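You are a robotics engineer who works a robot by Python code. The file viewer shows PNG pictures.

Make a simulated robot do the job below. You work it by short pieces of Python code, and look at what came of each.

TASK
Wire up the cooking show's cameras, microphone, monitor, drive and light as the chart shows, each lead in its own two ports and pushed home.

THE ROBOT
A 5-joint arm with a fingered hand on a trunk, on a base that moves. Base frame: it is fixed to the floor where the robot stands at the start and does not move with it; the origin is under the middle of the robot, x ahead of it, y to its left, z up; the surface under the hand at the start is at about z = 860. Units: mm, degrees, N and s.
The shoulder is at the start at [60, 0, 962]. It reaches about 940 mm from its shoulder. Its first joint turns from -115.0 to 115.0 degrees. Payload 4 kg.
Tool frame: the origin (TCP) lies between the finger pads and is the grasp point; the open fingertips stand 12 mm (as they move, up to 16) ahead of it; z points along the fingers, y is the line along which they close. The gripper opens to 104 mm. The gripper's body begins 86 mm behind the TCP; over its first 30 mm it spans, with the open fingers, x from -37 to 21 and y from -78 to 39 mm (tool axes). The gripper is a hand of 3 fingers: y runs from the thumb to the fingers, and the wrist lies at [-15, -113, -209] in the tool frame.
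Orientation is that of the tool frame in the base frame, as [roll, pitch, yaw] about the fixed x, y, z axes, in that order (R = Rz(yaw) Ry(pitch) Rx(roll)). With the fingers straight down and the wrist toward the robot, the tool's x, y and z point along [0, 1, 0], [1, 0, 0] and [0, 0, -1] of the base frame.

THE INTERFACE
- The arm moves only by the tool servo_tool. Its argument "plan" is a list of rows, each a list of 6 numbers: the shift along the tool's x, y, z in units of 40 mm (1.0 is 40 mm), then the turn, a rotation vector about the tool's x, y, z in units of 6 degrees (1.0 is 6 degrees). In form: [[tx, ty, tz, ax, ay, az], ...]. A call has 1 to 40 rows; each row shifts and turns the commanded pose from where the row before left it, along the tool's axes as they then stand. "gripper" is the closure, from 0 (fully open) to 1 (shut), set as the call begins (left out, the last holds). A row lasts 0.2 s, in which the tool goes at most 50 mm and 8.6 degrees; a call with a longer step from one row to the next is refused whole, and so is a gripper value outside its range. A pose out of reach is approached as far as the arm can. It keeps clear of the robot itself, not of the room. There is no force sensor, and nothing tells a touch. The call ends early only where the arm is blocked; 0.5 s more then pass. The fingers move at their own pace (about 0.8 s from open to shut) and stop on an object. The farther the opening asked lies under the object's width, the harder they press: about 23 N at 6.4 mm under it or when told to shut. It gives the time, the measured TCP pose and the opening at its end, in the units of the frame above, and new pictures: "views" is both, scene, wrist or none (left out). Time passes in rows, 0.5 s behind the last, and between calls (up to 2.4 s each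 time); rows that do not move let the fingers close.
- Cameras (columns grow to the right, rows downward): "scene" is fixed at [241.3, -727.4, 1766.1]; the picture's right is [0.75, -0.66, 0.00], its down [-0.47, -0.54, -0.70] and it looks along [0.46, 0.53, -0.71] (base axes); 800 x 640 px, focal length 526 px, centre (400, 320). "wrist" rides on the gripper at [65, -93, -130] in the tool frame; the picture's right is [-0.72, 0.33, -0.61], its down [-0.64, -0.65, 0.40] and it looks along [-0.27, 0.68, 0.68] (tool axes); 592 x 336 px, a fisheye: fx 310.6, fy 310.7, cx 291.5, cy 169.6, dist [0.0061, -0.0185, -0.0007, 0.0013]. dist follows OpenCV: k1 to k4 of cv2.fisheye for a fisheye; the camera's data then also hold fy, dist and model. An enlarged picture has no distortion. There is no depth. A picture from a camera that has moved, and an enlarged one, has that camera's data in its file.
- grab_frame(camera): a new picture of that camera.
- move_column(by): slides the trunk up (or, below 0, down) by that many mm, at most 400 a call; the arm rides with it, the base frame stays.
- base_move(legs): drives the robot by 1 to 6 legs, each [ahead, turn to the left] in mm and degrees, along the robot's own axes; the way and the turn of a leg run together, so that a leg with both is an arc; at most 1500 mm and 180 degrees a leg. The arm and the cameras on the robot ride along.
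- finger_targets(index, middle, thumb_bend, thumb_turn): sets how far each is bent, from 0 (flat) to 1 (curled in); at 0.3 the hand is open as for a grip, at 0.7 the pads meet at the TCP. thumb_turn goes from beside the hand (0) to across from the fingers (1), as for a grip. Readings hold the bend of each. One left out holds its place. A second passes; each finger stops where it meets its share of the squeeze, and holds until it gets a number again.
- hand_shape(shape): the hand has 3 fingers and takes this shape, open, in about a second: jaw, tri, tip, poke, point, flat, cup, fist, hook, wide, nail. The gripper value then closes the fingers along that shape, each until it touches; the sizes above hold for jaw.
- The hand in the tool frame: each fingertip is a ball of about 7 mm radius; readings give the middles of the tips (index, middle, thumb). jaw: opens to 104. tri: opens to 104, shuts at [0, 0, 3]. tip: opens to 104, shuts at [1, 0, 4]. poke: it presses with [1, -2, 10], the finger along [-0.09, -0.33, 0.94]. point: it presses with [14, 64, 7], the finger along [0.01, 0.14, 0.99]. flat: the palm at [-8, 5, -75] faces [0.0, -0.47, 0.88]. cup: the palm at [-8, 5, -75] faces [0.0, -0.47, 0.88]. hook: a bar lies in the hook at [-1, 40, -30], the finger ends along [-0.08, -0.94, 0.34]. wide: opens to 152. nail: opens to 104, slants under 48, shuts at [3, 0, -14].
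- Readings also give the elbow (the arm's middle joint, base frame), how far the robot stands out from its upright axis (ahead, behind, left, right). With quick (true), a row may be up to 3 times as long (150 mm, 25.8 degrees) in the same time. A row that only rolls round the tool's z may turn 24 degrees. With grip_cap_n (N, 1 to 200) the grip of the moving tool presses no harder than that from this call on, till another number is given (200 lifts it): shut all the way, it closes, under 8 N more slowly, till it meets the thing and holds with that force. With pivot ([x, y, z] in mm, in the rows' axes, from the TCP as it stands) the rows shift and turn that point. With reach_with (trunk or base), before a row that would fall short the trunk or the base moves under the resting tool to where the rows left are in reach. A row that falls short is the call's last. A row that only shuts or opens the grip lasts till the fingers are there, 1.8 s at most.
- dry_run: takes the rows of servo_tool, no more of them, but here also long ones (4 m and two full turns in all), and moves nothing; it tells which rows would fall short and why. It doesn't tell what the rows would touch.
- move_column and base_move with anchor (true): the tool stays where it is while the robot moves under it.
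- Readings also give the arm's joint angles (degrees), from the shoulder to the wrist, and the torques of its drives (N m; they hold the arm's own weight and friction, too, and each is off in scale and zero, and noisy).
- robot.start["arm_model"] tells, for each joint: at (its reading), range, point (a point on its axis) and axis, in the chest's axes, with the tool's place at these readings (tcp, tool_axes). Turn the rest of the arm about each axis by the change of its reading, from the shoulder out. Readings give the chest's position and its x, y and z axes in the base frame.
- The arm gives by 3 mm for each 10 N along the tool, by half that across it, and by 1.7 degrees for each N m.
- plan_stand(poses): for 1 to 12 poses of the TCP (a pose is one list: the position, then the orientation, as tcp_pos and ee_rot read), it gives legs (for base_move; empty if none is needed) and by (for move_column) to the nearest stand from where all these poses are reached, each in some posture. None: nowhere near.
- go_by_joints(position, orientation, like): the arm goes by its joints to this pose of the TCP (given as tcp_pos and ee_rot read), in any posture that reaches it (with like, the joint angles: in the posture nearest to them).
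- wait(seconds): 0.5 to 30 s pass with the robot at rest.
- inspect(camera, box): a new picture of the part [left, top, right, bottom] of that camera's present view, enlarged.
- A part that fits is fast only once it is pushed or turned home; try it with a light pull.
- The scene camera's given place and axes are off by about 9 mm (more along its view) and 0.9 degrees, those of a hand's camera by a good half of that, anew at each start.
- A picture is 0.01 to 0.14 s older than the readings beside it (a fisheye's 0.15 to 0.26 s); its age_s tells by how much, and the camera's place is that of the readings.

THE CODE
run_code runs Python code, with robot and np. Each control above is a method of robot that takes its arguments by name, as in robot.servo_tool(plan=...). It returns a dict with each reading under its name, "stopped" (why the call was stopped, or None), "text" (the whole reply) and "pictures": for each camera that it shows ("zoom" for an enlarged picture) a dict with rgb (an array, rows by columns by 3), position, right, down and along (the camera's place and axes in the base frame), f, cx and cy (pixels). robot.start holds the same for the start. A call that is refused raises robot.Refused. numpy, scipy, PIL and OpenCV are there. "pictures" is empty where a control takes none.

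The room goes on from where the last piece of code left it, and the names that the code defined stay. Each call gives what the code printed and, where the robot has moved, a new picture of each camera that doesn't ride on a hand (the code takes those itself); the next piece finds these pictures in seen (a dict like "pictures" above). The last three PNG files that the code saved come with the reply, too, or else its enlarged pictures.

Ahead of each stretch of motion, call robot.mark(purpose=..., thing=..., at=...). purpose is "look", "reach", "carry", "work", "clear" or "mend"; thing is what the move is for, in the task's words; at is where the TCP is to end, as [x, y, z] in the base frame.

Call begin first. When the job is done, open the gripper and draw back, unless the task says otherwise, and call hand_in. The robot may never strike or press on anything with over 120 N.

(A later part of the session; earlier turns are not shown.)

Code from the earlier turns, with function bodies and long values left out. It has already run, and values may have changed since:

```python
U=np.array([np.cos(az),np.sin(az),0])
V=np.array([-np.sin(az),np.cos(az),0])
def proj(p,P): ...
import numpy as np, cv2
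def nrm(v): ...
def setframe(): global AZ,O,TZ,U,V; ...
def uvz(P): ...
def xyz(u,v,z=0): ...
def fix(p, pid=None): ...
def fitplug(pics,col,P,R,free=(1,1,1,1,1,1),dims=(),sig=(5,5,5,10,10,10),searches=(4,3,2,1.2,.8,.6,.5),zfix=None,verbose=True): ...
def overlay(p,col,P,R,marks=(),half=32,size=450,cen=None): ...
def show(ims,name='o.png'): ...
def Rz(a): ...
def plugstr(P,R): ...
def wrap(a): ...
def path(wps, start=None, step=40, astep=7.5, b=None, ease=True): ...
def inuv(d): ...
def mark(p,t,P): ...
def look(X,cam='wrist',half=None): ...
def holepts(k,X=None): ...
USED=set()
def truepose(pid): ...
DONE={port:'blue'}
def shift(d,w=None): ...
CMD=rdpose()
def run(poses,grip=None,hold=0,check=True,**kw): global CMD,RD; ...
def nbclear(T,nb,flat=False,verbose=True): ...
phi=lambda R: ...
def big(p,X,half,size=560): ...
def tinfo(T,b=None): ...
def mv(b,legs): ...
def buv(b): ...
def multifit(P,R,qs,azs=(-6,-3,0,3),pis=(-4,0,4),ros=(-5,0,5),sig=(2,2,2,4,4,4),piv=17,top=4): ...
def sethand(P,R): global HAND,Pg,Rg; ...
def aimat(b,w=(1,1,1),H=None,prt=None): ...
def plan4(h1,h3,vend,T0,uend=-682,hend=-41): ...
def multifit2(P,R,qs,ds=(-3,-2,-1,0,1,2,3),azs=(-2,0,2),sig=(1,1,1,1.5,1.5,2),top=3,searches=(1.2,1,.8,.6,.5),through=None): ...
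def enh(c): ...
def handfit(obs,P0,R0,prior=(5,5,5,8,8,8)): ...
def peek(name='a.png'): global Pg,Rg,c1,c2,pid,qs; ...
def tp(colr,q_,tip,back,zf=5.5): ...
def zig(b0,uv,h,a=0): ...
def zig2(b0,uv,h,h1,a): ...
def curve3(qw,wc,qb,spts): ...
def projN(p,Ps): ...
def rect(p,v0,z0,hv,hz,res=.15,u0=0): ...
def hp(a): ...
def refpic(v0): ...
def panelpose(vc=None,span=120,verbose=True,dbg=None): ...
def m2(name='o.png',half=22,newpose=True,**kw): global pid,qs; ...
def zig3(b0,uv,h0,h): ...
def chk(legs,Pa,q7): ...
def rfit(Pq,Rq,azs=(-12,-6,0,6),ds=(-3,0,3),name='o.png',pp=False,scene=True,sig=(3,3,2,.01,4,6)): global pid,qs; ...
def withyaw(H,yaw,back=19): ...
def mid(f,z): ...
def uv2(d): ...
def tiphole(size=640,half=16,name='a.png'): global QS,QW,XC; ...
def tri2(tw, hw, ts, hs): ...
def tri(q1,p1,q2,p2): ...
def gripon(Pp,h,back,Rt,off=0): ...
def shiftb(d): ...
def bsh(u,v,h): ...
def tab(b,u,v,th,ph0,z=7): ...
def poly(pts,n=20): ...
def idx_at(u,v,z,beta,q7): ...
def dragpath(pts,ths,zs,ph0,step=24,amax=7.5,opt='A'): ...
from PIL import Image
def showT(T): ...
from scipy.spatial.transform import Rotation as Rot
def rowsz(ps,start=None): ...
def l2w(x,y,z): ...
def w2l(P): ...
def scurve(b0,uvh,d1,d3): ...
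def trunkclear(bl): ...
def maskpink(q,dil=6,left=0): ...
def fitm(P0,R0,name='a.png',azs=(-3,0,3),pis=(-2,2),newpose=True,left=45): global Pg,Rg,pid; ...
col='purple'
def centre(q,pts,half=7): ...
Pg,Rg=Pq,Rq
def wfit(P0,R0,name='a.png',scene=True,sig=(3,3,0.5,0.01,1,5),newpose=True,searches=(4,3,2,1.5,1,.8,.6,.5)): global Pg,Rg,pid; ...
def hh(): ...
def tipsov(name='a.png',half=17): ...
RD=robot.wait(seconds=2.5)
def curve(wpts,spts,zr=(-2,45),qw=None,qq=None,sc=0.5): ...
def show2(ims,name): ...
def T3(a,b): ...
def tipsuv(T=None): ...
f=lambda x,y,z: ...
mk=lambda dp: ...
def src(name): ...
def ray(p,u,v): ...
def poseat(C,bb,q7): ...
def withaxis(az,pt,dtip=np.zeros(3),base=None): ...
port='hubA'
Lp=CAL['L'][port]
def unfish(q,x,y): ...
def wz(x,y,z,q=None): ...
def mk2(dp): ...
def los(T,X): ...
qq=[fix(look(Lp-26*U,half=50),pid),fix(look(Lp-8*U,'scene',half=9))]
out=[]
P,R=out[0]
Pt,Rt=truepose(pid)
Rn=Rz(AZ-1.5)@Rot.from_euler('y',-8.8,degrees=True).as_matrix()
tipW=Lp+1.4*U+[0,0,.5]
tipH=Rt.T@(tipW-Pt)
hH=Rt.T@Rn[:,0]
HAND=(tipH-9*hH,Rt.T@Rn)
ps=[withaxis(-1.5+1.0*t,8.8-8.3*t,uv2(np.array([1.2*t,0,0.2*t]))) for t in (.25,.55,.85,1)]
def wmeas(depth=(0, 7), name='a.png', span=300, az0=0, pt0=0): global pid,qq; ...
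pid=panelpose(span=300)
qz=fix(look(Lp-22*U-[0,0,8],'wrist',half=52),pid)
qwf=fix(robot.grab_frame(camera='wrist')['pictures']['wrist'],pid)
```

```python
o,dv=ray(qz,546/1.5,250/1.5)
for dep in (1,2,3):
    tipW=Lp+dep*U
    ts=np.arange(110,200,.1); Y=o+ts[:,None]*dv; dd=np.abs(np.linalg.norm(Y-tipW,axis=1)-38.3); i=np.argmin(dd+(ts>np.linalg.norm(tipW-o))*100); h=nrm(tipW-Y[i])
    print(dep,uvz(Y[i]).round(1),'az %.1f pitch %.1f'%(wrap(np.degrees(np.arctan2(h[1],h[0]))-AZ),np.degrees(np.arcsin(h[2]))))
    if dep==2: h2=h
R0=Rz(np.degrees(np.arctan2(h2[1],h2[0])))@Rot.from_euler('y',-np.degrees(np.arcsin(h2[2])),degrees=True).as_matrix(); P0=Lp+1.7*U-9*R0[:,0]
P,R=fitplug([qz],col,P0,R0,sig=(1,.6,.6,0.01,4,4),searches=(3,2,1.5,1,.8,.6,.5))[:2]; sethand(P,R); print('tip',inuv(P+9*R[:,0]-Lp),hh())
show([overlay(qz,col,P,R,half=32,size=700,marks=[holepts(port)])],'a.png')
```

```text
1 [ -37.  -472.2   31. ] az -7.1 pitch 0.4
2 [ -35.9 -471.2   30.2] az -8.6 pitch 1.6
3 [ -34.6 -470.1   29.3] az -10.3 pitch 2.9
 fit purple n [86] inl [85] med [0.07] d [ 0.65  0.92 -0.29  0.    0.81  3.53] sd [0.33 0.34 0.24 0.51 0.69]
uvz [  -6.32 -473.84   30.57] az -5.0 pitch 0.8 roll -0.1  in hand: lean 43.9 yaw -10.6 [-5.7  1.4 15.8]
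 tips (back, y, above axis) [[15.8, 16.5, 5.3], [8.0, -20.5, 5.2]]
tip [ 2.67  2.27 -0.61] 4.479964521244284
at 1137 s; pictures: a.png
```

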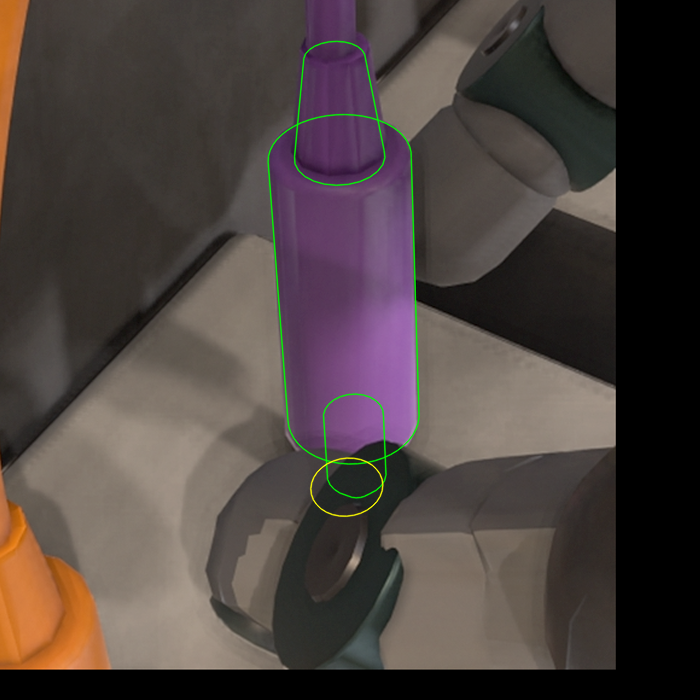

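```python
Rn=Rz(AZ-7.5)@Rot.from_euler('y',-.6,degrees=True).as_matrix(); hn=Rn[:,0]; Pn=Lp+1.3*U-9*hn
for bb,q7 in ((57,-62),(57,-66),(59,-64)):
    G=poseat(Pn-16.5*hn,bb,q7); h=G[1].T@U; print(bb,q7,'rel %.0f yaw %.0f'%(np.degrees(np.arctan2(h[2],-h[0])),np.degrees(np.arcsin(h[1]))),los(G,Lp),nbclear(G,'hubB'))
G=poseat(Pn-16.5*hn+uv2(np.array([-1.0,1.0,-1.6])),58,-64)
ps=path([G],step=4,astep=4.5); print(rowsz(ps))
run(ps,hold=3)
pid=panelpose(span=300)
qq=[fix(look(Lp-24*U,half=50),pid),fix(look(Lp-10*U,'scene',half=9))]
P,R=fitplug(qq,col,Pn,Rn,sig=(1.5,1,1,0.01,3,4),searches=(3,2,1.5,1,.8,.6,.5))[:2]; sethand(P,R); print('tip',inuv(P+9*R[:,0]-Lp),hh())
show([overlay(qq[0],col,P,R,half=30,size=600,marks=[holepts(port)]),overlay(qq[1],col,P,R,half=18,size=600,marks=[holepts(port)])],'a.png')
```

```text
57 -62 rel 48 yaw -1 [-19.2  62.1] {'body': (np.float64(8.2), 'th2'), 'boot': (np.float64(9.8), 'th2'), 'cord': (np.float64(11.3), 'th2'), 'table': (np.float64(22.8), 'th1')}
57 -66 rel 50 yaw -3 [-21.1  63.8] {'body': (np.float64(8.3), 'th2'), 'boot': (np.float64(10.0), 'th2'), 'cord': (np.float64(11.5), 'th2'), 'table': (np.float64(22.6), 'idx1')}
59 -64 rel 50 yaw -2 [-21.6  70.9] {'body': (np.float64(7.6), 'th2'), 'boot': (np.float64(9.2), 'th2'), 'cord': (np.float64(10.5), 'th2'), 'table': (np.float64(22.7), 'th1')}
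(array([1.9, 3.8, 3.8, 3.8, 1.1]), array([1.2, 2.3, 2.3, 2.3, 0.7]))
t 1138.4 tcp uvz [ -28.33 -470.82   31.91] err [0.09 0.9  0.  ] [-0.08 -0.15 -0.08] late [-0.65  1.21 -1.23] w 24.3 
 panel pose 361 7 patches, dp [ 0.76 -2.23  1.18] [ 0.06 -0.03  0.02] rms 0.10 | ports: pose 361 0 ports, dp [0. 0. 0. 0. 0. 0.] max res 0.0
 fit purple n [57, 20] inl [51, 18] med [0.04, 0.06] d [-0.72 -0.76  0.51  0.   -0.05  1.6 ] sd [0.13 0.11 0.06 0.29 0.55]
uvz [  -8.41 -475.97   31.73] az -5.9 pitch 0.7 roll -0.0  in hand: lean 49.3 yaw -7.6 [-11.2  -3.4  15.5]
 tips (back, y, above axis) [[19.4, 21.3, -0.4], [13.5, -15.7, -0.3]]
tip [0.55 0.01 0.53] -1.1484483489386608
at 1138 s; pictures: scene, a.png
```

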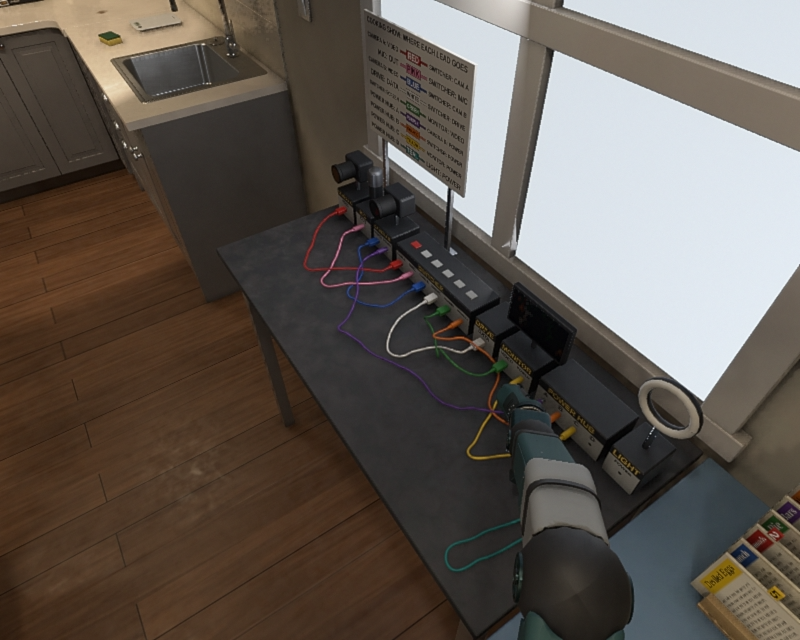

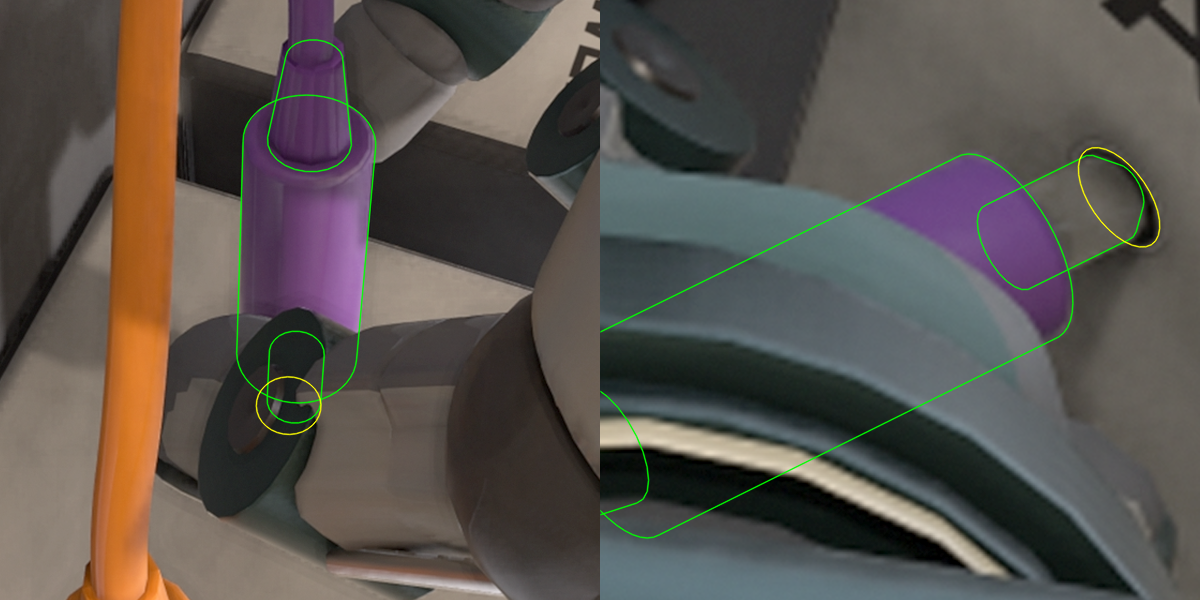

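```python
run([shift(uv2(np.array([0.3,-0.8,0.2])))],grip=1.0,hold=3,grip_cap_n=9); print(np.round(RD['fingertips'],1),RD['joint torques'])
def meas2(half=(30,18),sig=(1.5,1,1,0.01,3,4),name='a.png',fromhand=False):
    global pid,qq
    pid=panelpose(span=300)
    qq=[fix(look(Lp-22*U,half=50),pid),fix(look(Lp-10*U,'scene',half=9))]
    P0,R0=Pg,Rg
    if fromhand: Pt,Rt=truepose(pid); P0=Pt+Rt@HAND[0]; R0=Rt@HAND[1]; P0=P0-max(0,(P0-Lp)@U)*U
    P,R=fitplug(qq,col,P0,R0,sig=sig,searches=(4,3,2,1.5,1,.8,.6,.5))[:2]; sethand(P,R); print('TIP',inuv(P+9*R[:,0]-Lp),'hh %.2f'%hh(),RD['joint torques'])
    show([overlay(qq[0],col,P,R,half=half[0],size=600,marks=[holepts(port)]),overlay(qq[1],col,P,R,half=half[1],size=600,marks=[holepts(port)])],name)
meas2()
```

```text
t 1139.7 tcp uvz [ -26.47 -471.92   32.42] err [1.65 0.59 0.32] [ 0.18 -0.13 -0.07] late [-0.9   1.41 -1.02] w 11.4 
[[  0.7  10.8   2.9]
 [ -8.8  -2.7 -49.4]
 [ -0.4 -10.8   3.2]] [-0.43, -16.51, 1.44, -4.83, 0.05, -0.62, -0.11]
 panel pose 362 14 patches, dp [-0.11 -1.16  0.27] [-0.13 -0.    0.01] rms 0.09 | ports: pose 362 0 ports, dp [0. 0. 0. 0. 0. 0.] max res 0.0
 fit purple n [51, 18] inl [51, 18] med [0.07, 0.03] d [-0.24  2.25  0.14  0.   -1.27 -6.64] sd [0.16 0.15 0.1  0.52 0.71]
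uvz [  -8.71 -475.42   32.19] az -12.5 pitch 1.9 roll 0.1  in hand: lean 48.2 yaw -14.2 [-11.1  -2.8  14. ]
 tips (back, y, above axis) [[18.9, 13.6, -1.4], [12.7, -8.0, -0.8]]
TIP [ 0.09 -0.47  1.19] hh -1.72 [-0.43, -16.51, 1.44, -4.83, 0.05, -0.62, -0.11]
at 1140 s; pictures: scene, a.png
```

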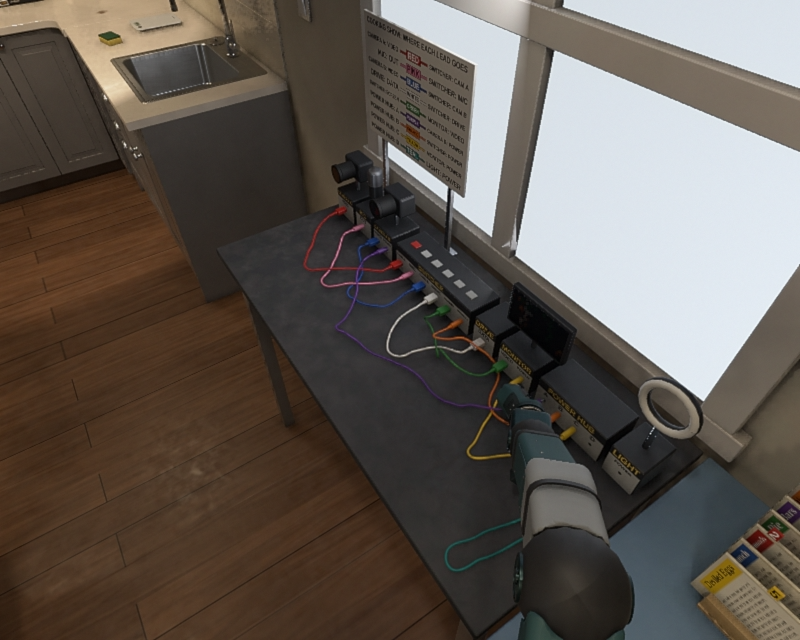

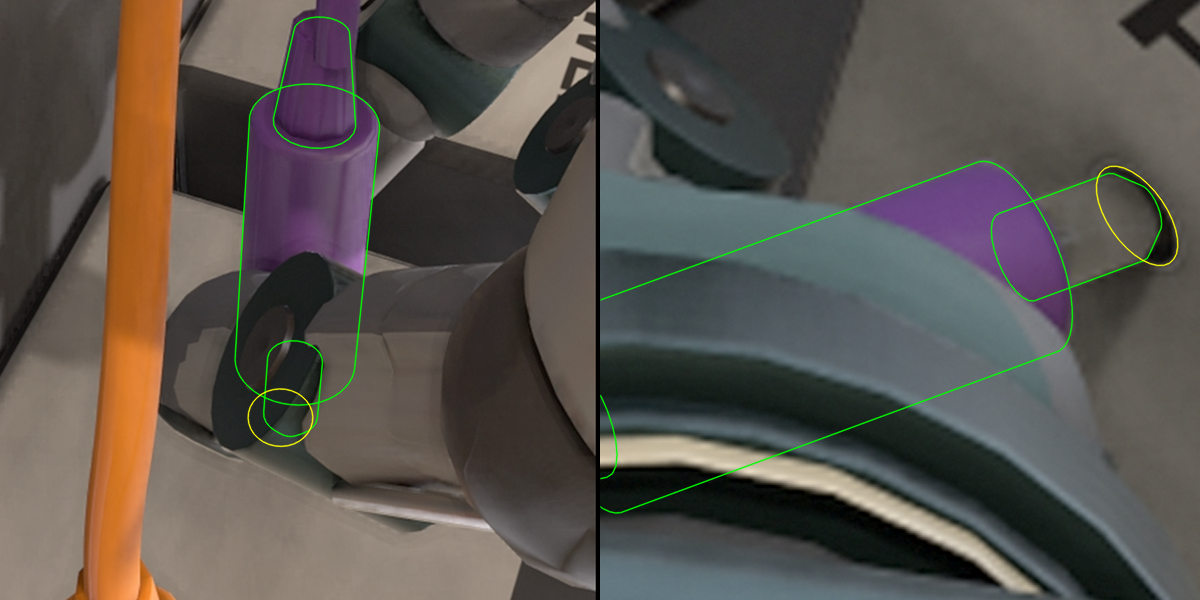

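```python
mark('work','purple lead, plug into hub port A',CMD[0]+9*U-5*V)
ps=[shift(uv2(np.array(x))) for x in ([1.0,-.3,0],[1.2,-2.0,.2],[1.3,-3.8,.4],[1.6,-5.2,.5])]
run(ps,hold=3,grip_cap_n=7); print(np.round(RD['fingertips'],1))
Rg=Rz(AZ-3); Pg=Lp-7.8*U+[0,0,.7]
meas2(sig=(1.5,1.5,1,0.01,3,6))
```

```text
t 1141.2 tcp uvz [ -26.98 -477.19   32.62] err [-0.46  0.52  0.05] [ 0.07 -0.23  0.07] late [-1.65 -0.86 -0.22] w 10.4 
[[  1.7  12.4   3.2]
 [ -9.2  -1.6 -59.3]
 [  0.3 -10.4   2.5]]
 panel pose 363 1 patches, dp [ 0.43 -0.87  1.05] [-0. -0. -0.] rms 0.01 | ports: pose 363 0 ports, dp [0. 0. 0. 0. 0. 0.] max res 0.0
 fit purple n [48, 16] inl [46, 15] med [0.06, 0.02] d [-0.59  0.04  1.41  0.    1.06 -1.06] sd [0.17 0.14 0.11 0.48 0.53]
uvz [  -8.42 -477.11   33.14] az -4.1 pitch -1.1 roll -0.0  in hand: lean 51.2 yaw -5.8 [-11.3   0.4  14.2]
 tips (back, y, above axis) [[17.9, 12.0, -3.2], [15.2, -10.8, -1.7]]
TIP [ 0.57 -0.85  1.67] hh -2.57 [2.48, -17.11, 1.29, -5.05, 0.08, -0.76, -0.16]
at 1141 s; pictures: scene, a.png
```

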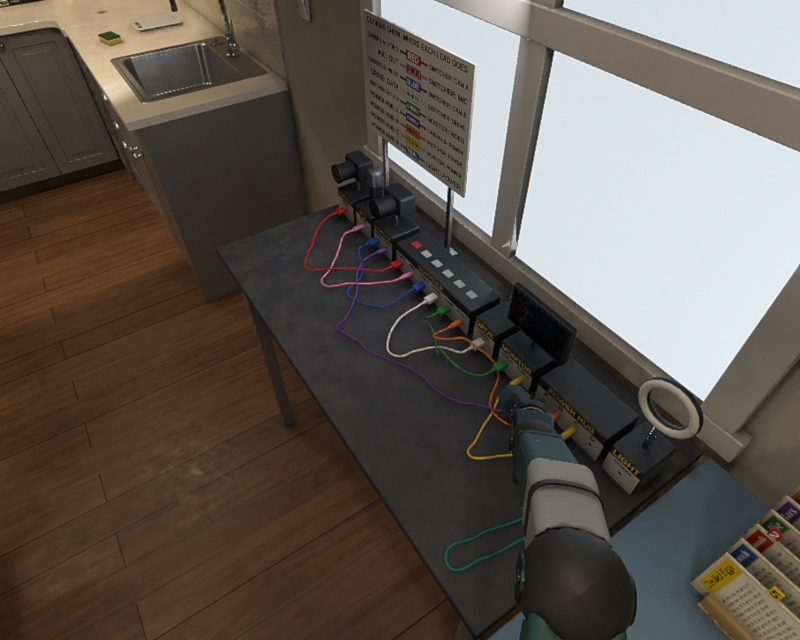

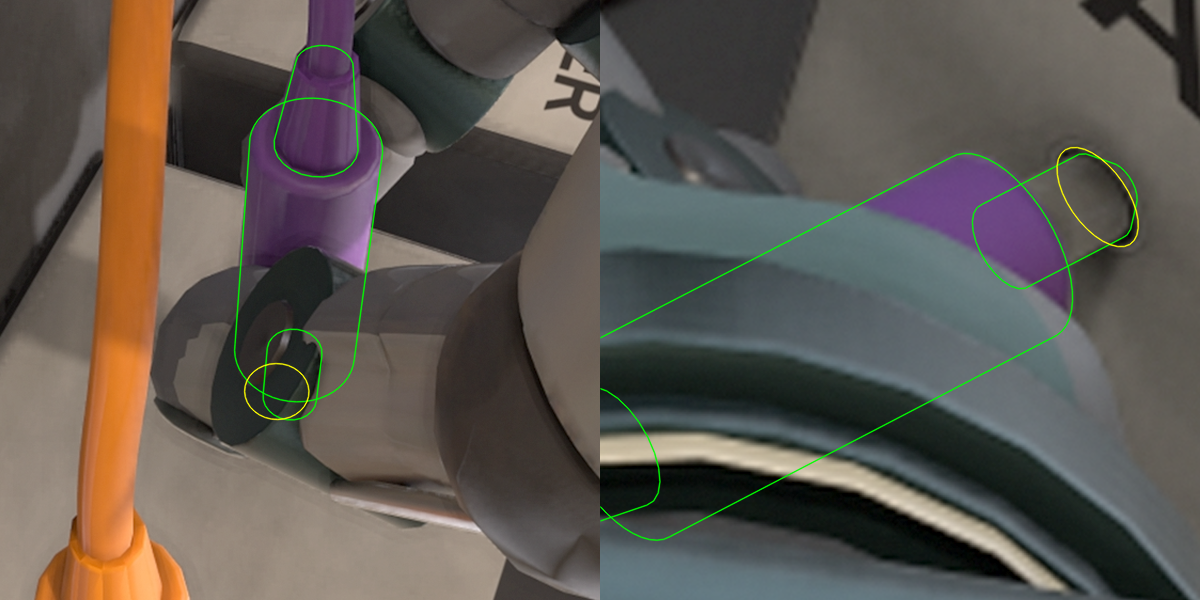

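```python
ps=[shift(uv2(np.array(x))) for x in ([0.6,-1.0,-.4],[2.2,-1.6,-.6],[4,-1.9,-.6],[5.8,-2.2,-.6])]
run(ps,hold=2,grip_cap_n=13); print(np.round(RD['fingertips'],1))
Rg=Rz(AZ-1); Pg=Lp-5*U+[0,0,.7]
meas2(sig=(1.5,1,1,0.01,3,4))
```

```text
t 1142.5 tcp uvz [ -22.32 -479.25   30.94] err [-1.6   0.65 -1.05] [-0.08  0.13  0.1 ] late [-0.81  0.96 -1.3 ] w 11.5 
[[  0.9  11.2   1.9]
 [ -9.2  -1.6 -59.3]
 [  0.2  -9.1   2. ]]
 panel pose 364 13 patches, dp [ 0.47 -0.92  1.18] [-0.06 -0.02 -0.06] rms 0.11 | ports: pose 364 0 ports, dp [0. 0. 0. 0. 0. 0.] max res 0.0
 fit purple n [41, 9] inl [38, 9] med [0.07, 0.03] d [-0.45 -1.97  0.21  0.    1.33  4.16] sd [0.17 0.13 0.1  0.45 0.46]
uvz [  -5.52 -477.78   31.87] az 3.2 pitch -1.3 roll 0.0  in hand: lean 50.8 yaw 1.5 [-10.5   1.9  12.6]
 tips (back, y, above axis) [[15.2, 9.3, -2.1], [15.2, -11.0, -1.6]]
TIP [ 3.48 -0.38  0.35] hh -2.90 [7.05, -17.71, 1.27, -5.62, 0.06, -1.0, -0.25]
at 1143 s; pictures: scene, a.png
```

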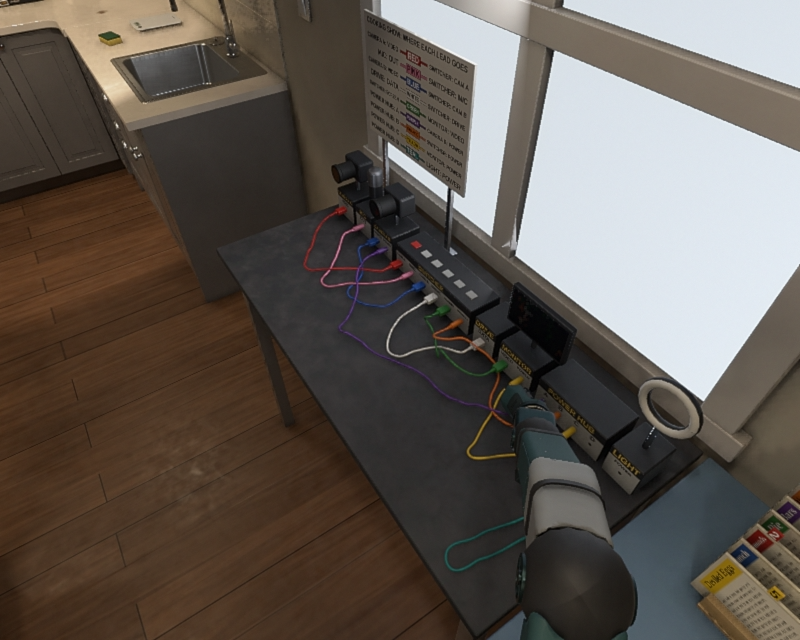

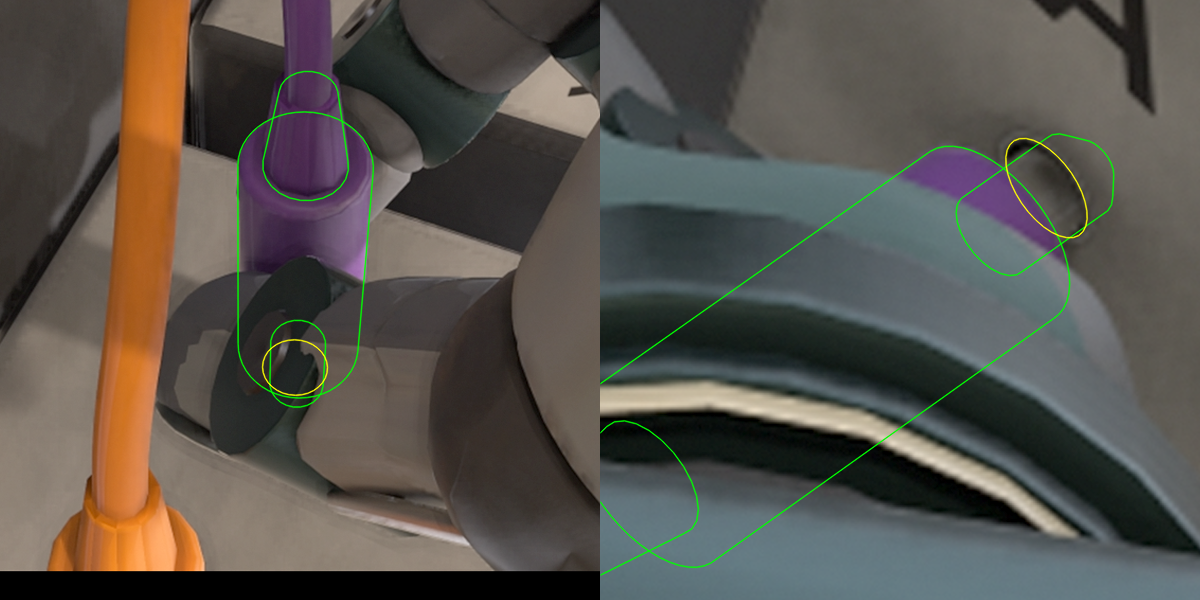

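```python
run([shift(uv2(np.array([-2.5,1.8,0.5])))],grip=.79,hold=0)
run([shift(uv2(np.array([-2.0,1.0,1.7])))],hold=3)
meas2(sig=(1.5,1,1,0.01,3,5))
```

```text
t 1143.3 tcp uvz [ -21.29 -478.22   31.7 ] err [ 1.93 -0.12 -0.76] [-0.12 -0.19  0.1 ] late [-0.4   1.99 -1.44] w 19.1 
t 1144.8 tcp uvz [ -23.33 -477.19   32.43] err [ 1.89 -0.08 -1.72] [-0.45 -0.07  0.16] late [-1.22  0.99 -0.  ] w 19.1 
 panel pose 365 14 patches, dp [-0.14 -0.79  2.16] [ 0.06 -0.04  0.  ] rms 0.10 | ports: pose 365 0 ports, dp [0. 0. 0. 0. 0. 0.] max res 0.0
 fit purple n [52, 9] inl [45, 9] med [0.07, 0.03] d [-0.16  0.22  0.73  0.    1.38 -0.29] sd [0.15 0.1  0.05 0.25 0.46]
uvz [  -5.69 -477.64   32.24] az 2.9 pitch -2.7 roll 0.0  in hand: lean 52.4 yaw 1.1 [-9.7 -0.1 15.1]
 tips (back, y, above axis) [[14.9, 18.1, -0.6], [15.4, -18.6, -0.2]]
TIP [ 3.31 -0.29  0.51] hh -1.09 [0.09, -16.37, 1.15, -4.83, 0.03, -0.56, -0.13]
at 1145 s; pictures: scene, a.png
```

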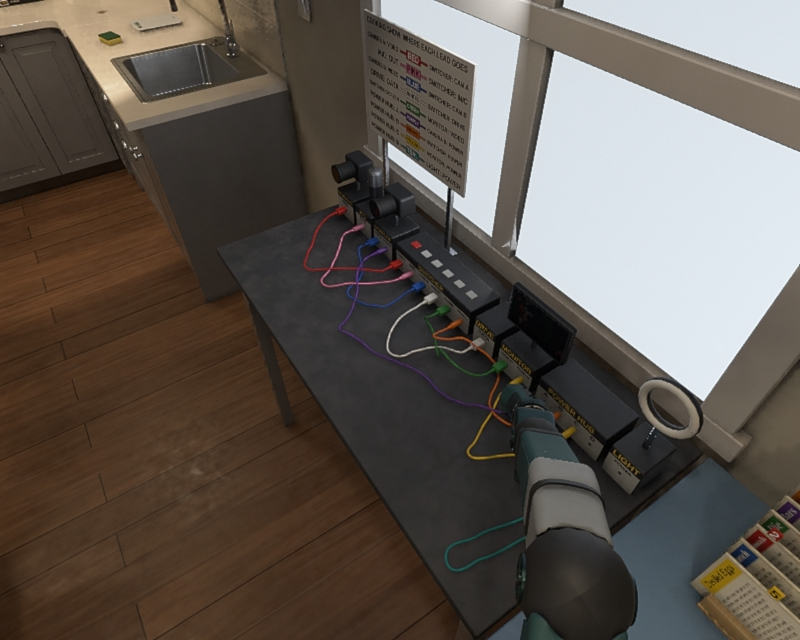

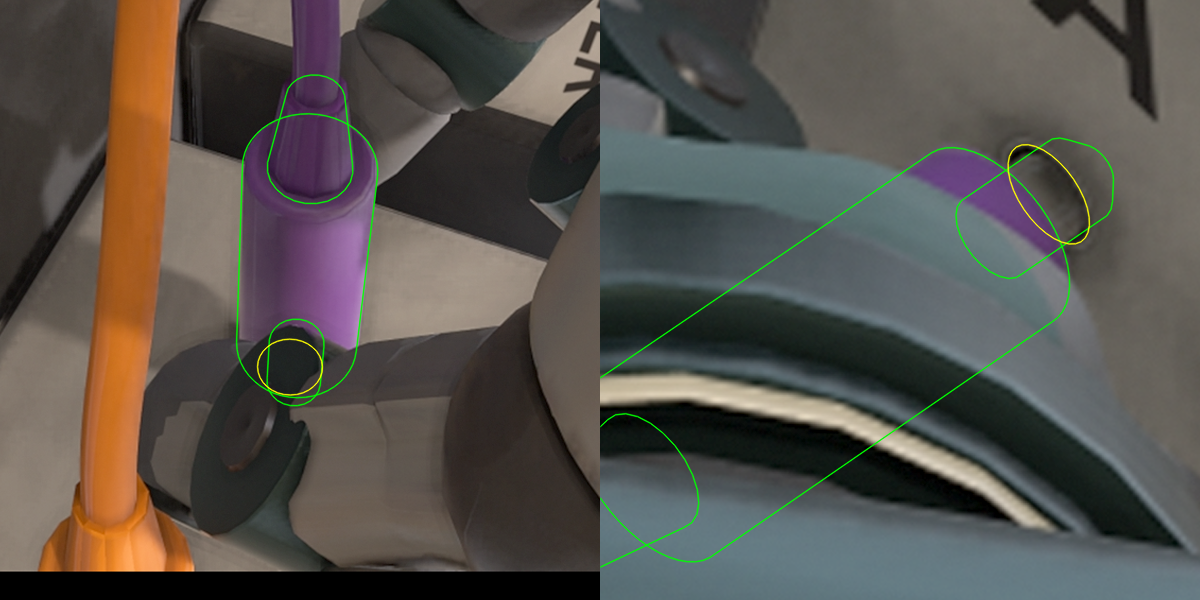

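```python
run([shift(uv2(np.array([-2.2,0.2,1.0])))],hold=1)
mark('work','purple lead, press plug home in hub port A',CMD[0]+8*U)
ps=[CMD,CMD,CMD]+[shift(uv2(np.array(x))) for x in ([2,.7,-.7],[5,.3,-.9],[8,-.2,-.9],[11,-.7,-.9],[13.5,-1.1,-.9])]
run(ps,grip=1.0,hold=1,grip_cap_n=19); print(np.round(RD['fingertips'],1))
Rg=Rz(AZ); Pg=Lp-0.5*U+[0,0,.5]
meas2(sig=(1.5,1,1,0.01,3,4))
```

```text
t 1145.2 tcp uvz [ -24.92 -476.24   35.11] err [ 2.5   0.67 -0.04] [ 0.02 -0.06 -0.  ] late [ 0.29  0.17 -1.03] w 19.1 
t 1148.1 tcp uvz [ -19.55 -476.51   32.65] err [-5.63  1.44 -1.61] [-0.21 -0.13  0.39] late [-1.18  0.3  -1.88] w 4.4 
[[  1.1  10.1   4.2]
 [ -7.5  -2.7 -57.8]
 [  1.5  -9.6   4. ]]
 panel pose 366 2 patches, dp [ 1.18 -1.64  0.93] [-0. -0.  0.] rms 0.05 | ports: pose 366 0 ports, dp [0. 0. 0. 0. 0. 0.] max res 0.0
 fit purple n [37, 7] inl [31, 7] med [0.1, 0.02] d [ 0.52 -0.68  0.05  0.    1.45  1.32] sd [0.21 0.17 0.16 0.69 0.62]
uvz [  -0.   -477.23   31.47] az 1.3 pitch -1.4 roll 0.0  in hand: lean 51.2 yaw -0.7 [-10.3   0.4  15.4]
 tips (back, y, above axis) [[16.0, 9.7, -1.9], [16.1, -10.0, -2.1]]
TIP [ 9.01 -0.12 -0.06] hh -1.07 [12.49, -18.92, 1.11, -6.72, 0.07, -1.51, -0.44]
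at 1148 s; pictures: scene, a.png
```

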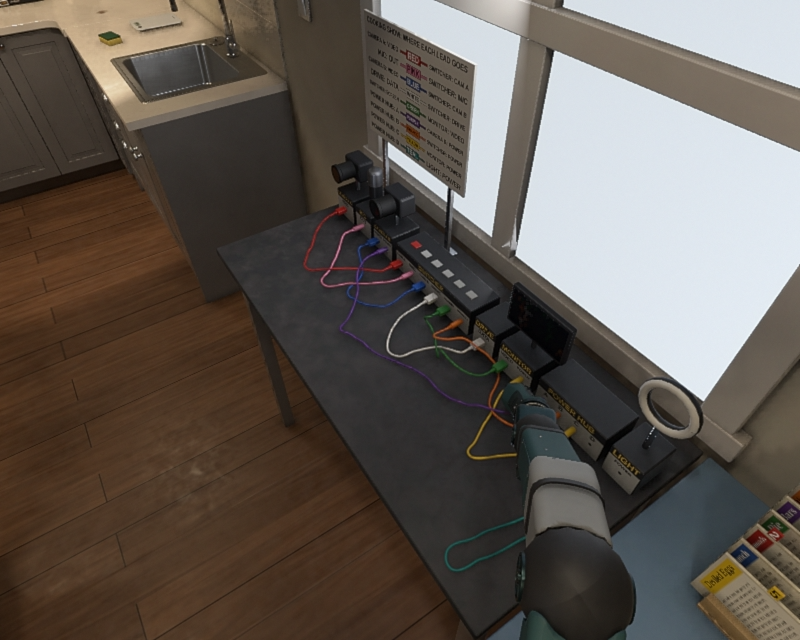

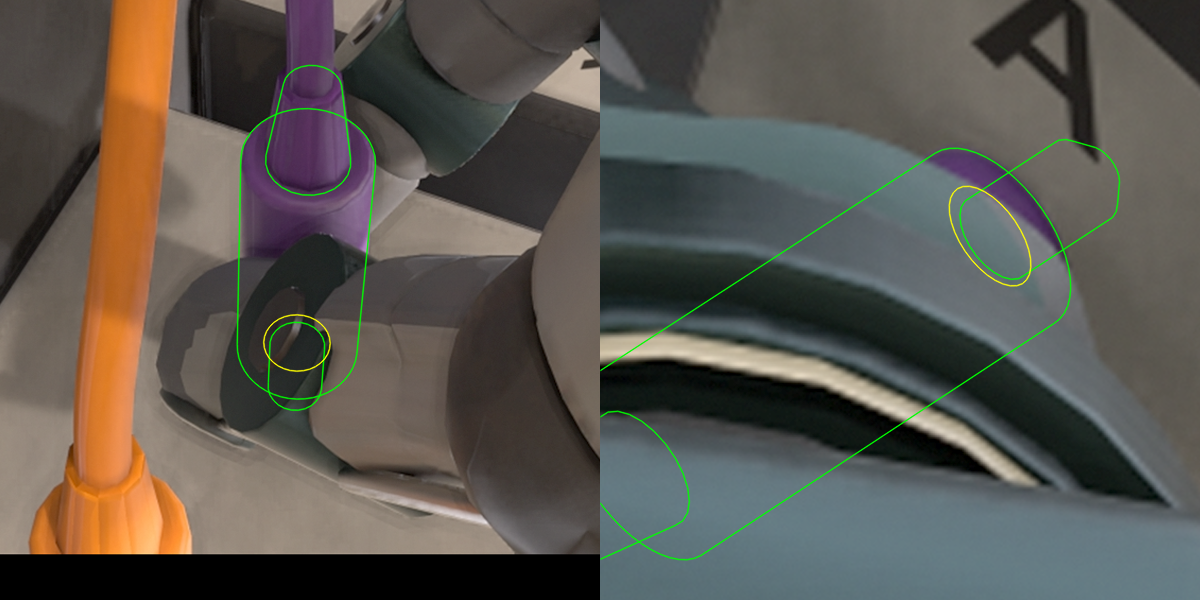

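```python
mark('work','purple lead, light pull at hub port A',CMD[0]-10*U)
ps=[shift(uv2(np.array([-k,.2*k,0.05*k]))) for k in (4,8,11)]
run(ps,hold=1,grip_cap_n=12); print(np.round(RD['fingertips'],1))
meas2(sig=(1.5,1,1,0.01,3,4))
```

```text
t 1149.3 tcp uvz [ -22.96 -476.53   29.73] err [ 1.96 -0.73 -5.07] [-0.32  0.3  -0.  ] late [ 0.26 -1.02 -0.51] w 3.3 
[[  3.5   2.8   2.8]
 [ -8.   -2.7 -57.5]
 [  2.   -6.9   2.5]]
 panel pose 367 1 patches, dp [ 0.76 -1.99  1.71] [-0. -0. -0.] rms 0.02 | ports: pose 367 0 ports, dp [0. 0. 0. 0. 0. 0.] max res 0.0
 fit purple n [1, 29] inl [1, 26] med [0.03, 0.09] d [ 0.52  1.39 -0.08  0.    1.37 -0.98] sd [0.46 0.28 0.27 2.63 1.51]
uvz [   0.47 -476.09   31.03] az 0.3 pitch -2.8 roll -0.0  in hand: lean 52.2 yaw -1.3 [-14.6   1.8  17.5]
 tips (back, y, above axis) [[22.7, 1.0, -5.3], [21.8, -8.7, -3.9]]
TIP [ 9.48  0.87 -0.72] hh -3.45 [-3.26, -20.48, 1.29, -6.48, 0.06, -1.36, -0.14]
at 1149 s; pictures: scene, a.png
```

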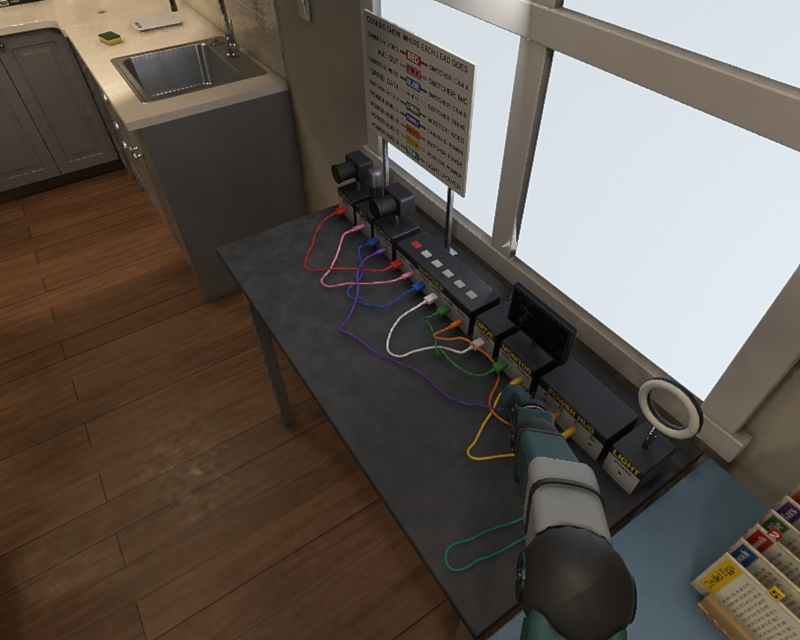

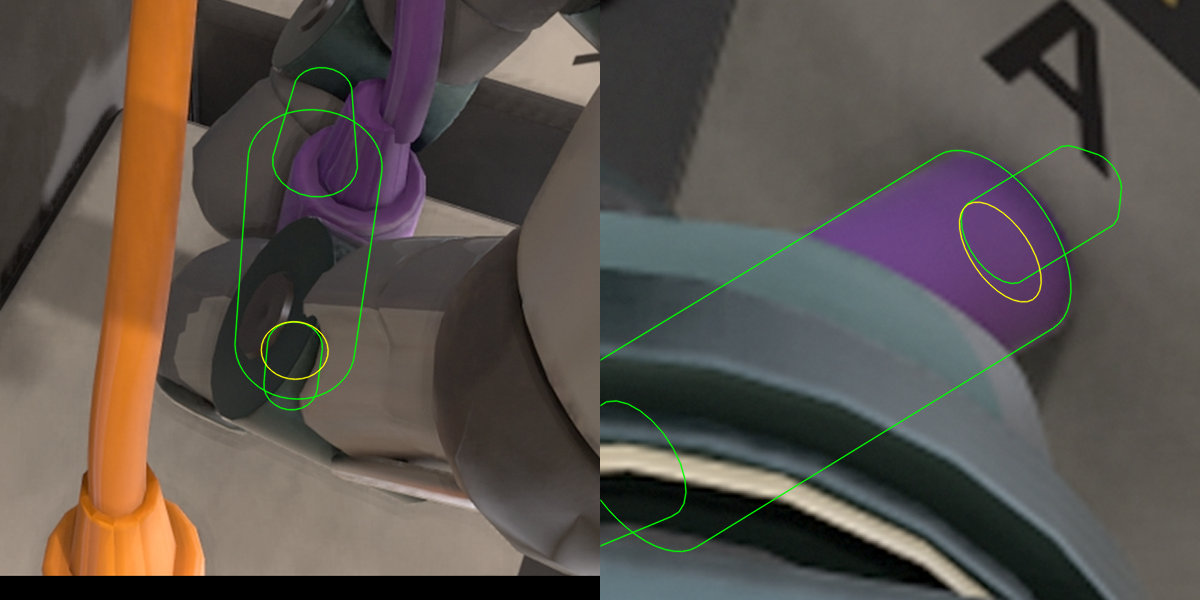

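```python
USED.add(port); DONE[port]=col
mark('clear','purple lead, plug in hub port A',xyz(-120,-540,110))
run([shift(uv2(np.array([1.5,0,-2.5])))],grip=.78,hold=1,grip_cap_n=10); print(np.round(RD['fingertips'],1),RD['joint torques'])
meas2(sig=(1.5,1,1,0.01,4,4))
```

```text
t 1150.3 tcp uvz [ -22.37 -476.3    29.4 ] err [ 1.05 -0.5  -2.89] [-0.09 -0.07 -0.02] late [-0.08  1.4  -3.74] w 26.0 
[[  1.   21.    4.4]
 [ -8.4  -4.2 -50.9]
 [  0.7 -20.2   2.8]] [-0.3, -16.62, 1.26, -4.57, 0.05, -0.55, -0.09]
 panel pose 368 13 patches, dp [-0.23 -1.2   2.85] [ 0.01 -0.03 -0.03] rms 0.10 | ports: pose 368 0 ports, dp [0. 0. 0. 0. 0. 0.] max res 0.0
 fit purple n [41, 27] inl [34, 23] med [0.06, 0.05] d [-1.85 -0.78  1.57  0.    2.18 -0.55] sd [0.17 0.11 0.1  0.43 0.45]
uvz [  -1.33 -477.02   32.11] az -0.2 pitch -5.0 roll -0.1  in hand: lean 54.8 yaw -1.7 [-13.6  -0.1  16.3]
 tips (back, y, above axis) [[18.8, 21.1, -5.1], [18.7, -20.1, -3.9]]
TIP [ 7.65 -0.15  0.03] hh -4.28 [-0.3, -16.62, 1.26, -4.57, 0.05, -0.55, -0.09]
at 1150 s; pictures: scene, a.png
```

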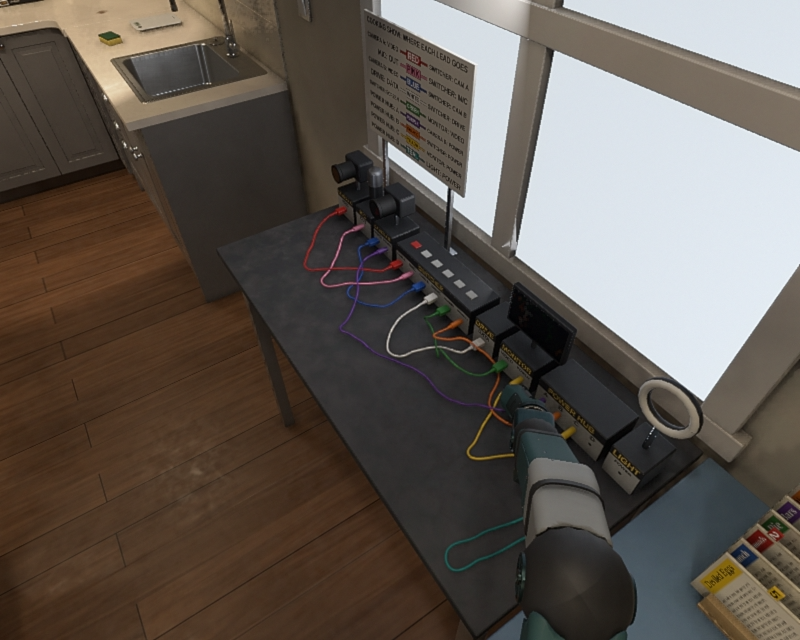

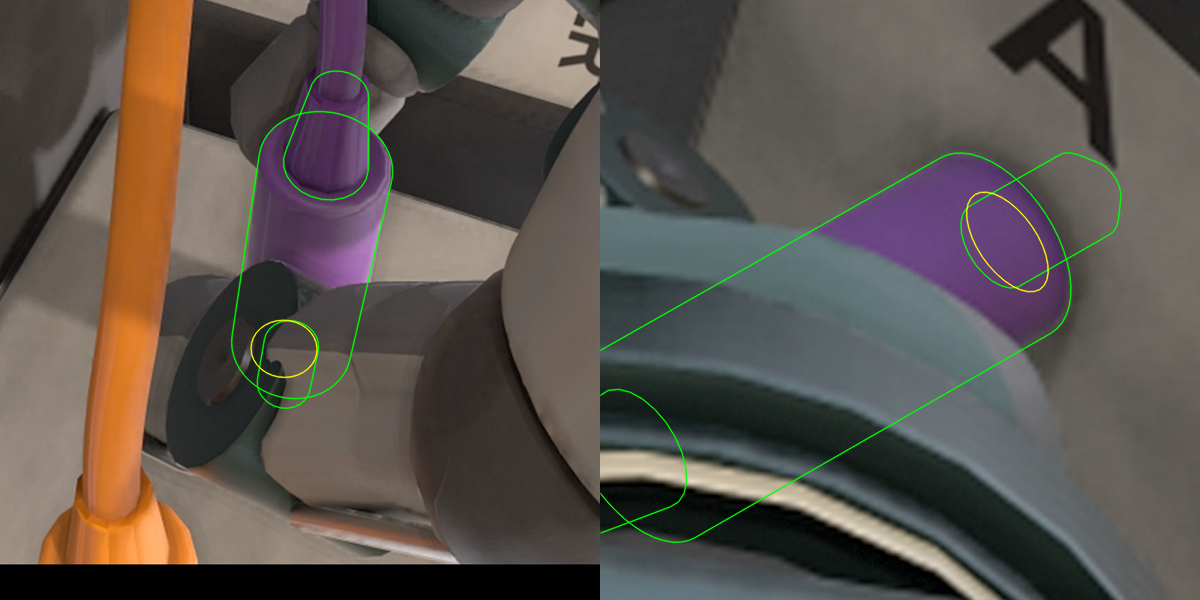

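```python
run([shift(uv2(np.array([-0.5,0,5.0])))],grip=.79,hold=3)
meas2(sig=(1.5,1,1,0.01,3,3))
```

```text
t 1151.6 tcp uvz [ -22.36 -477.87   34.5 ] err [ 1.56 -2.08 -2.78] [-0.01  0.05 -0.07] late [ 0.1  -0.66 -1.53] w 19.3 
 panel pose 369 14 patches, dp [0.16 0.28 1.97] [ 0.06 -0.04  0.01] rms 0.09 | ports: pose 369 0 ports, dp [0. 0. 0. 0. 0. 0.] max res 0.0
 fit purple n [49, 17] inl [41, 15] med [0.07, 0.05] d [-0.08 -0.12 -0.14  0.   -1.02  0.1 ] sd [0.15 0.1  0.05 0.29 0.46]
uvz [  -1.41 -477.11   32.25] az -0.1 pitch -4.0 roll -0.0  in hand: lean 53.7 yaw -1.6 [-10.2   0.   18.6]
 tips (back, y, above axis) [[18.6, 19.2, 0.4], [17.7, -18.1, 1.3]]
TIP [ 7.59 -0.23  0.32] hh 0.17 [-0.17, -16.58, 1.11, -4.7, 0.06, -0.6, -0.08]
at 1152 s; pictures: scene, a.png
```

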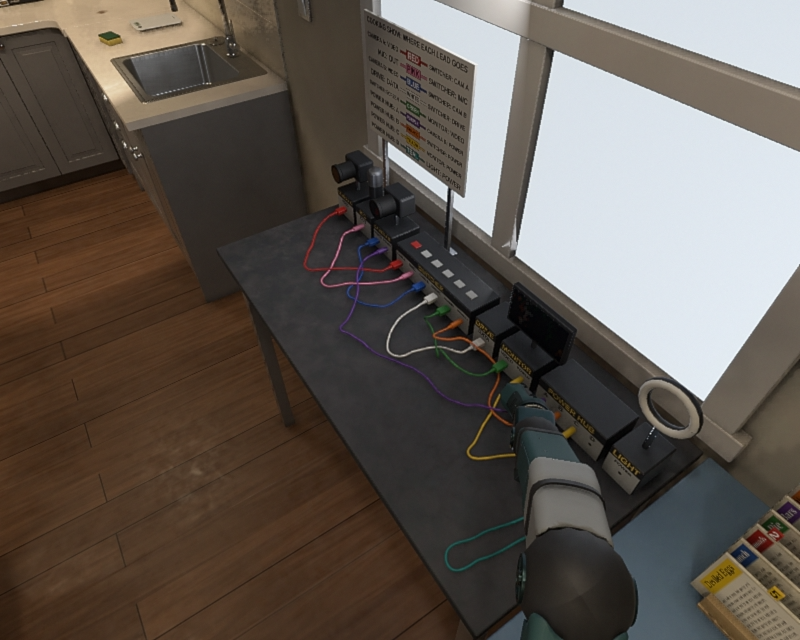

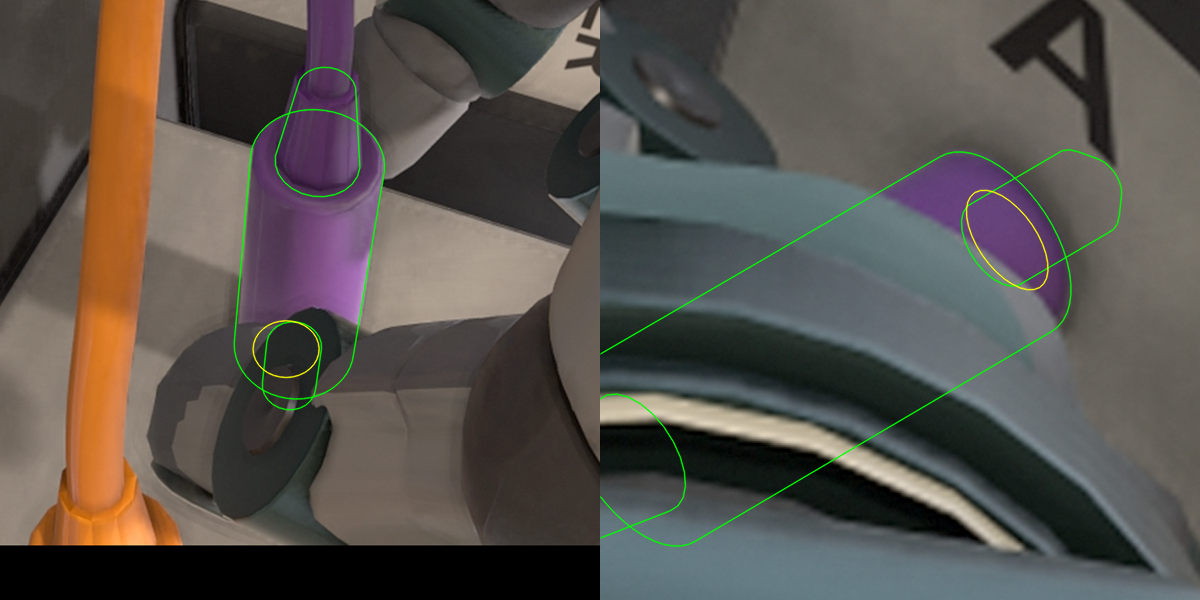

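```python
mark('work','purple lead, press plug home in hub port A',CMD[0]+8*U)
ps=[CMD,CMD,CMD]+[shift(uv2(np.array(x))) for x in ([2.5,.2,-1.0],[5.5,-.2,-1.6],[8,-.5,-1.8],[10,-.8,-1.8])]
run(ps,grip=1.0,hold=1,grip_cap_n=17); print(np.round(RD['fingertips'],1))
Rg=Rz(AZ); Pg=Lp-0.3*U+[0,0,.3]
meas2(sig=(1.5,1,1,0.01,3,4))
```

```text
t 1154.5 tcp uvz [ -18.73 -477.02   36.33] err [-4.81 -0.51  0.84] [-0.24  0.19  0.19] late [-1.26 -0.25 -0.8 ] w 5.5 
[[  3.4  11.1   5.2]
 [ -9.4  -1.7 -59.1]
 [  3.   -9.7   3. ]]
 panel pose 370 15 patches, dp [ 0.95 -0.37  0.6 ] [ 0.01 -0.03 -0.04] rms 0.11 | ports: pose 370 0 ports, dp [0. 0. 0. 0. 0. 0.] max res 0.0
 fit purple n [42, 0] inl [35, 0] med [0.07, None] d [ 1.85  0.94 -0.08  0.    0.01 -0.04] sd [0.78 0.69 0.27 1.31 2.99]
uvz [   1.53 -475.97   31.52] az -0.0 pitch -0.0 roll -0.0  in hand: lean 49.6 yaw -1.9 [-8.5  1.1 18.2]
 tips (back, y, above axis) [[17.9, 10.0, -0.7], [18.6, -10.8, 1.1]]
TIP [10.55  0.92  0.22] hh 2.57 [10.96, -17.15, 1.37, -5.91, 0.06, -1.19, -0.35]
at 1155 s; pictures: scene, a.png
```

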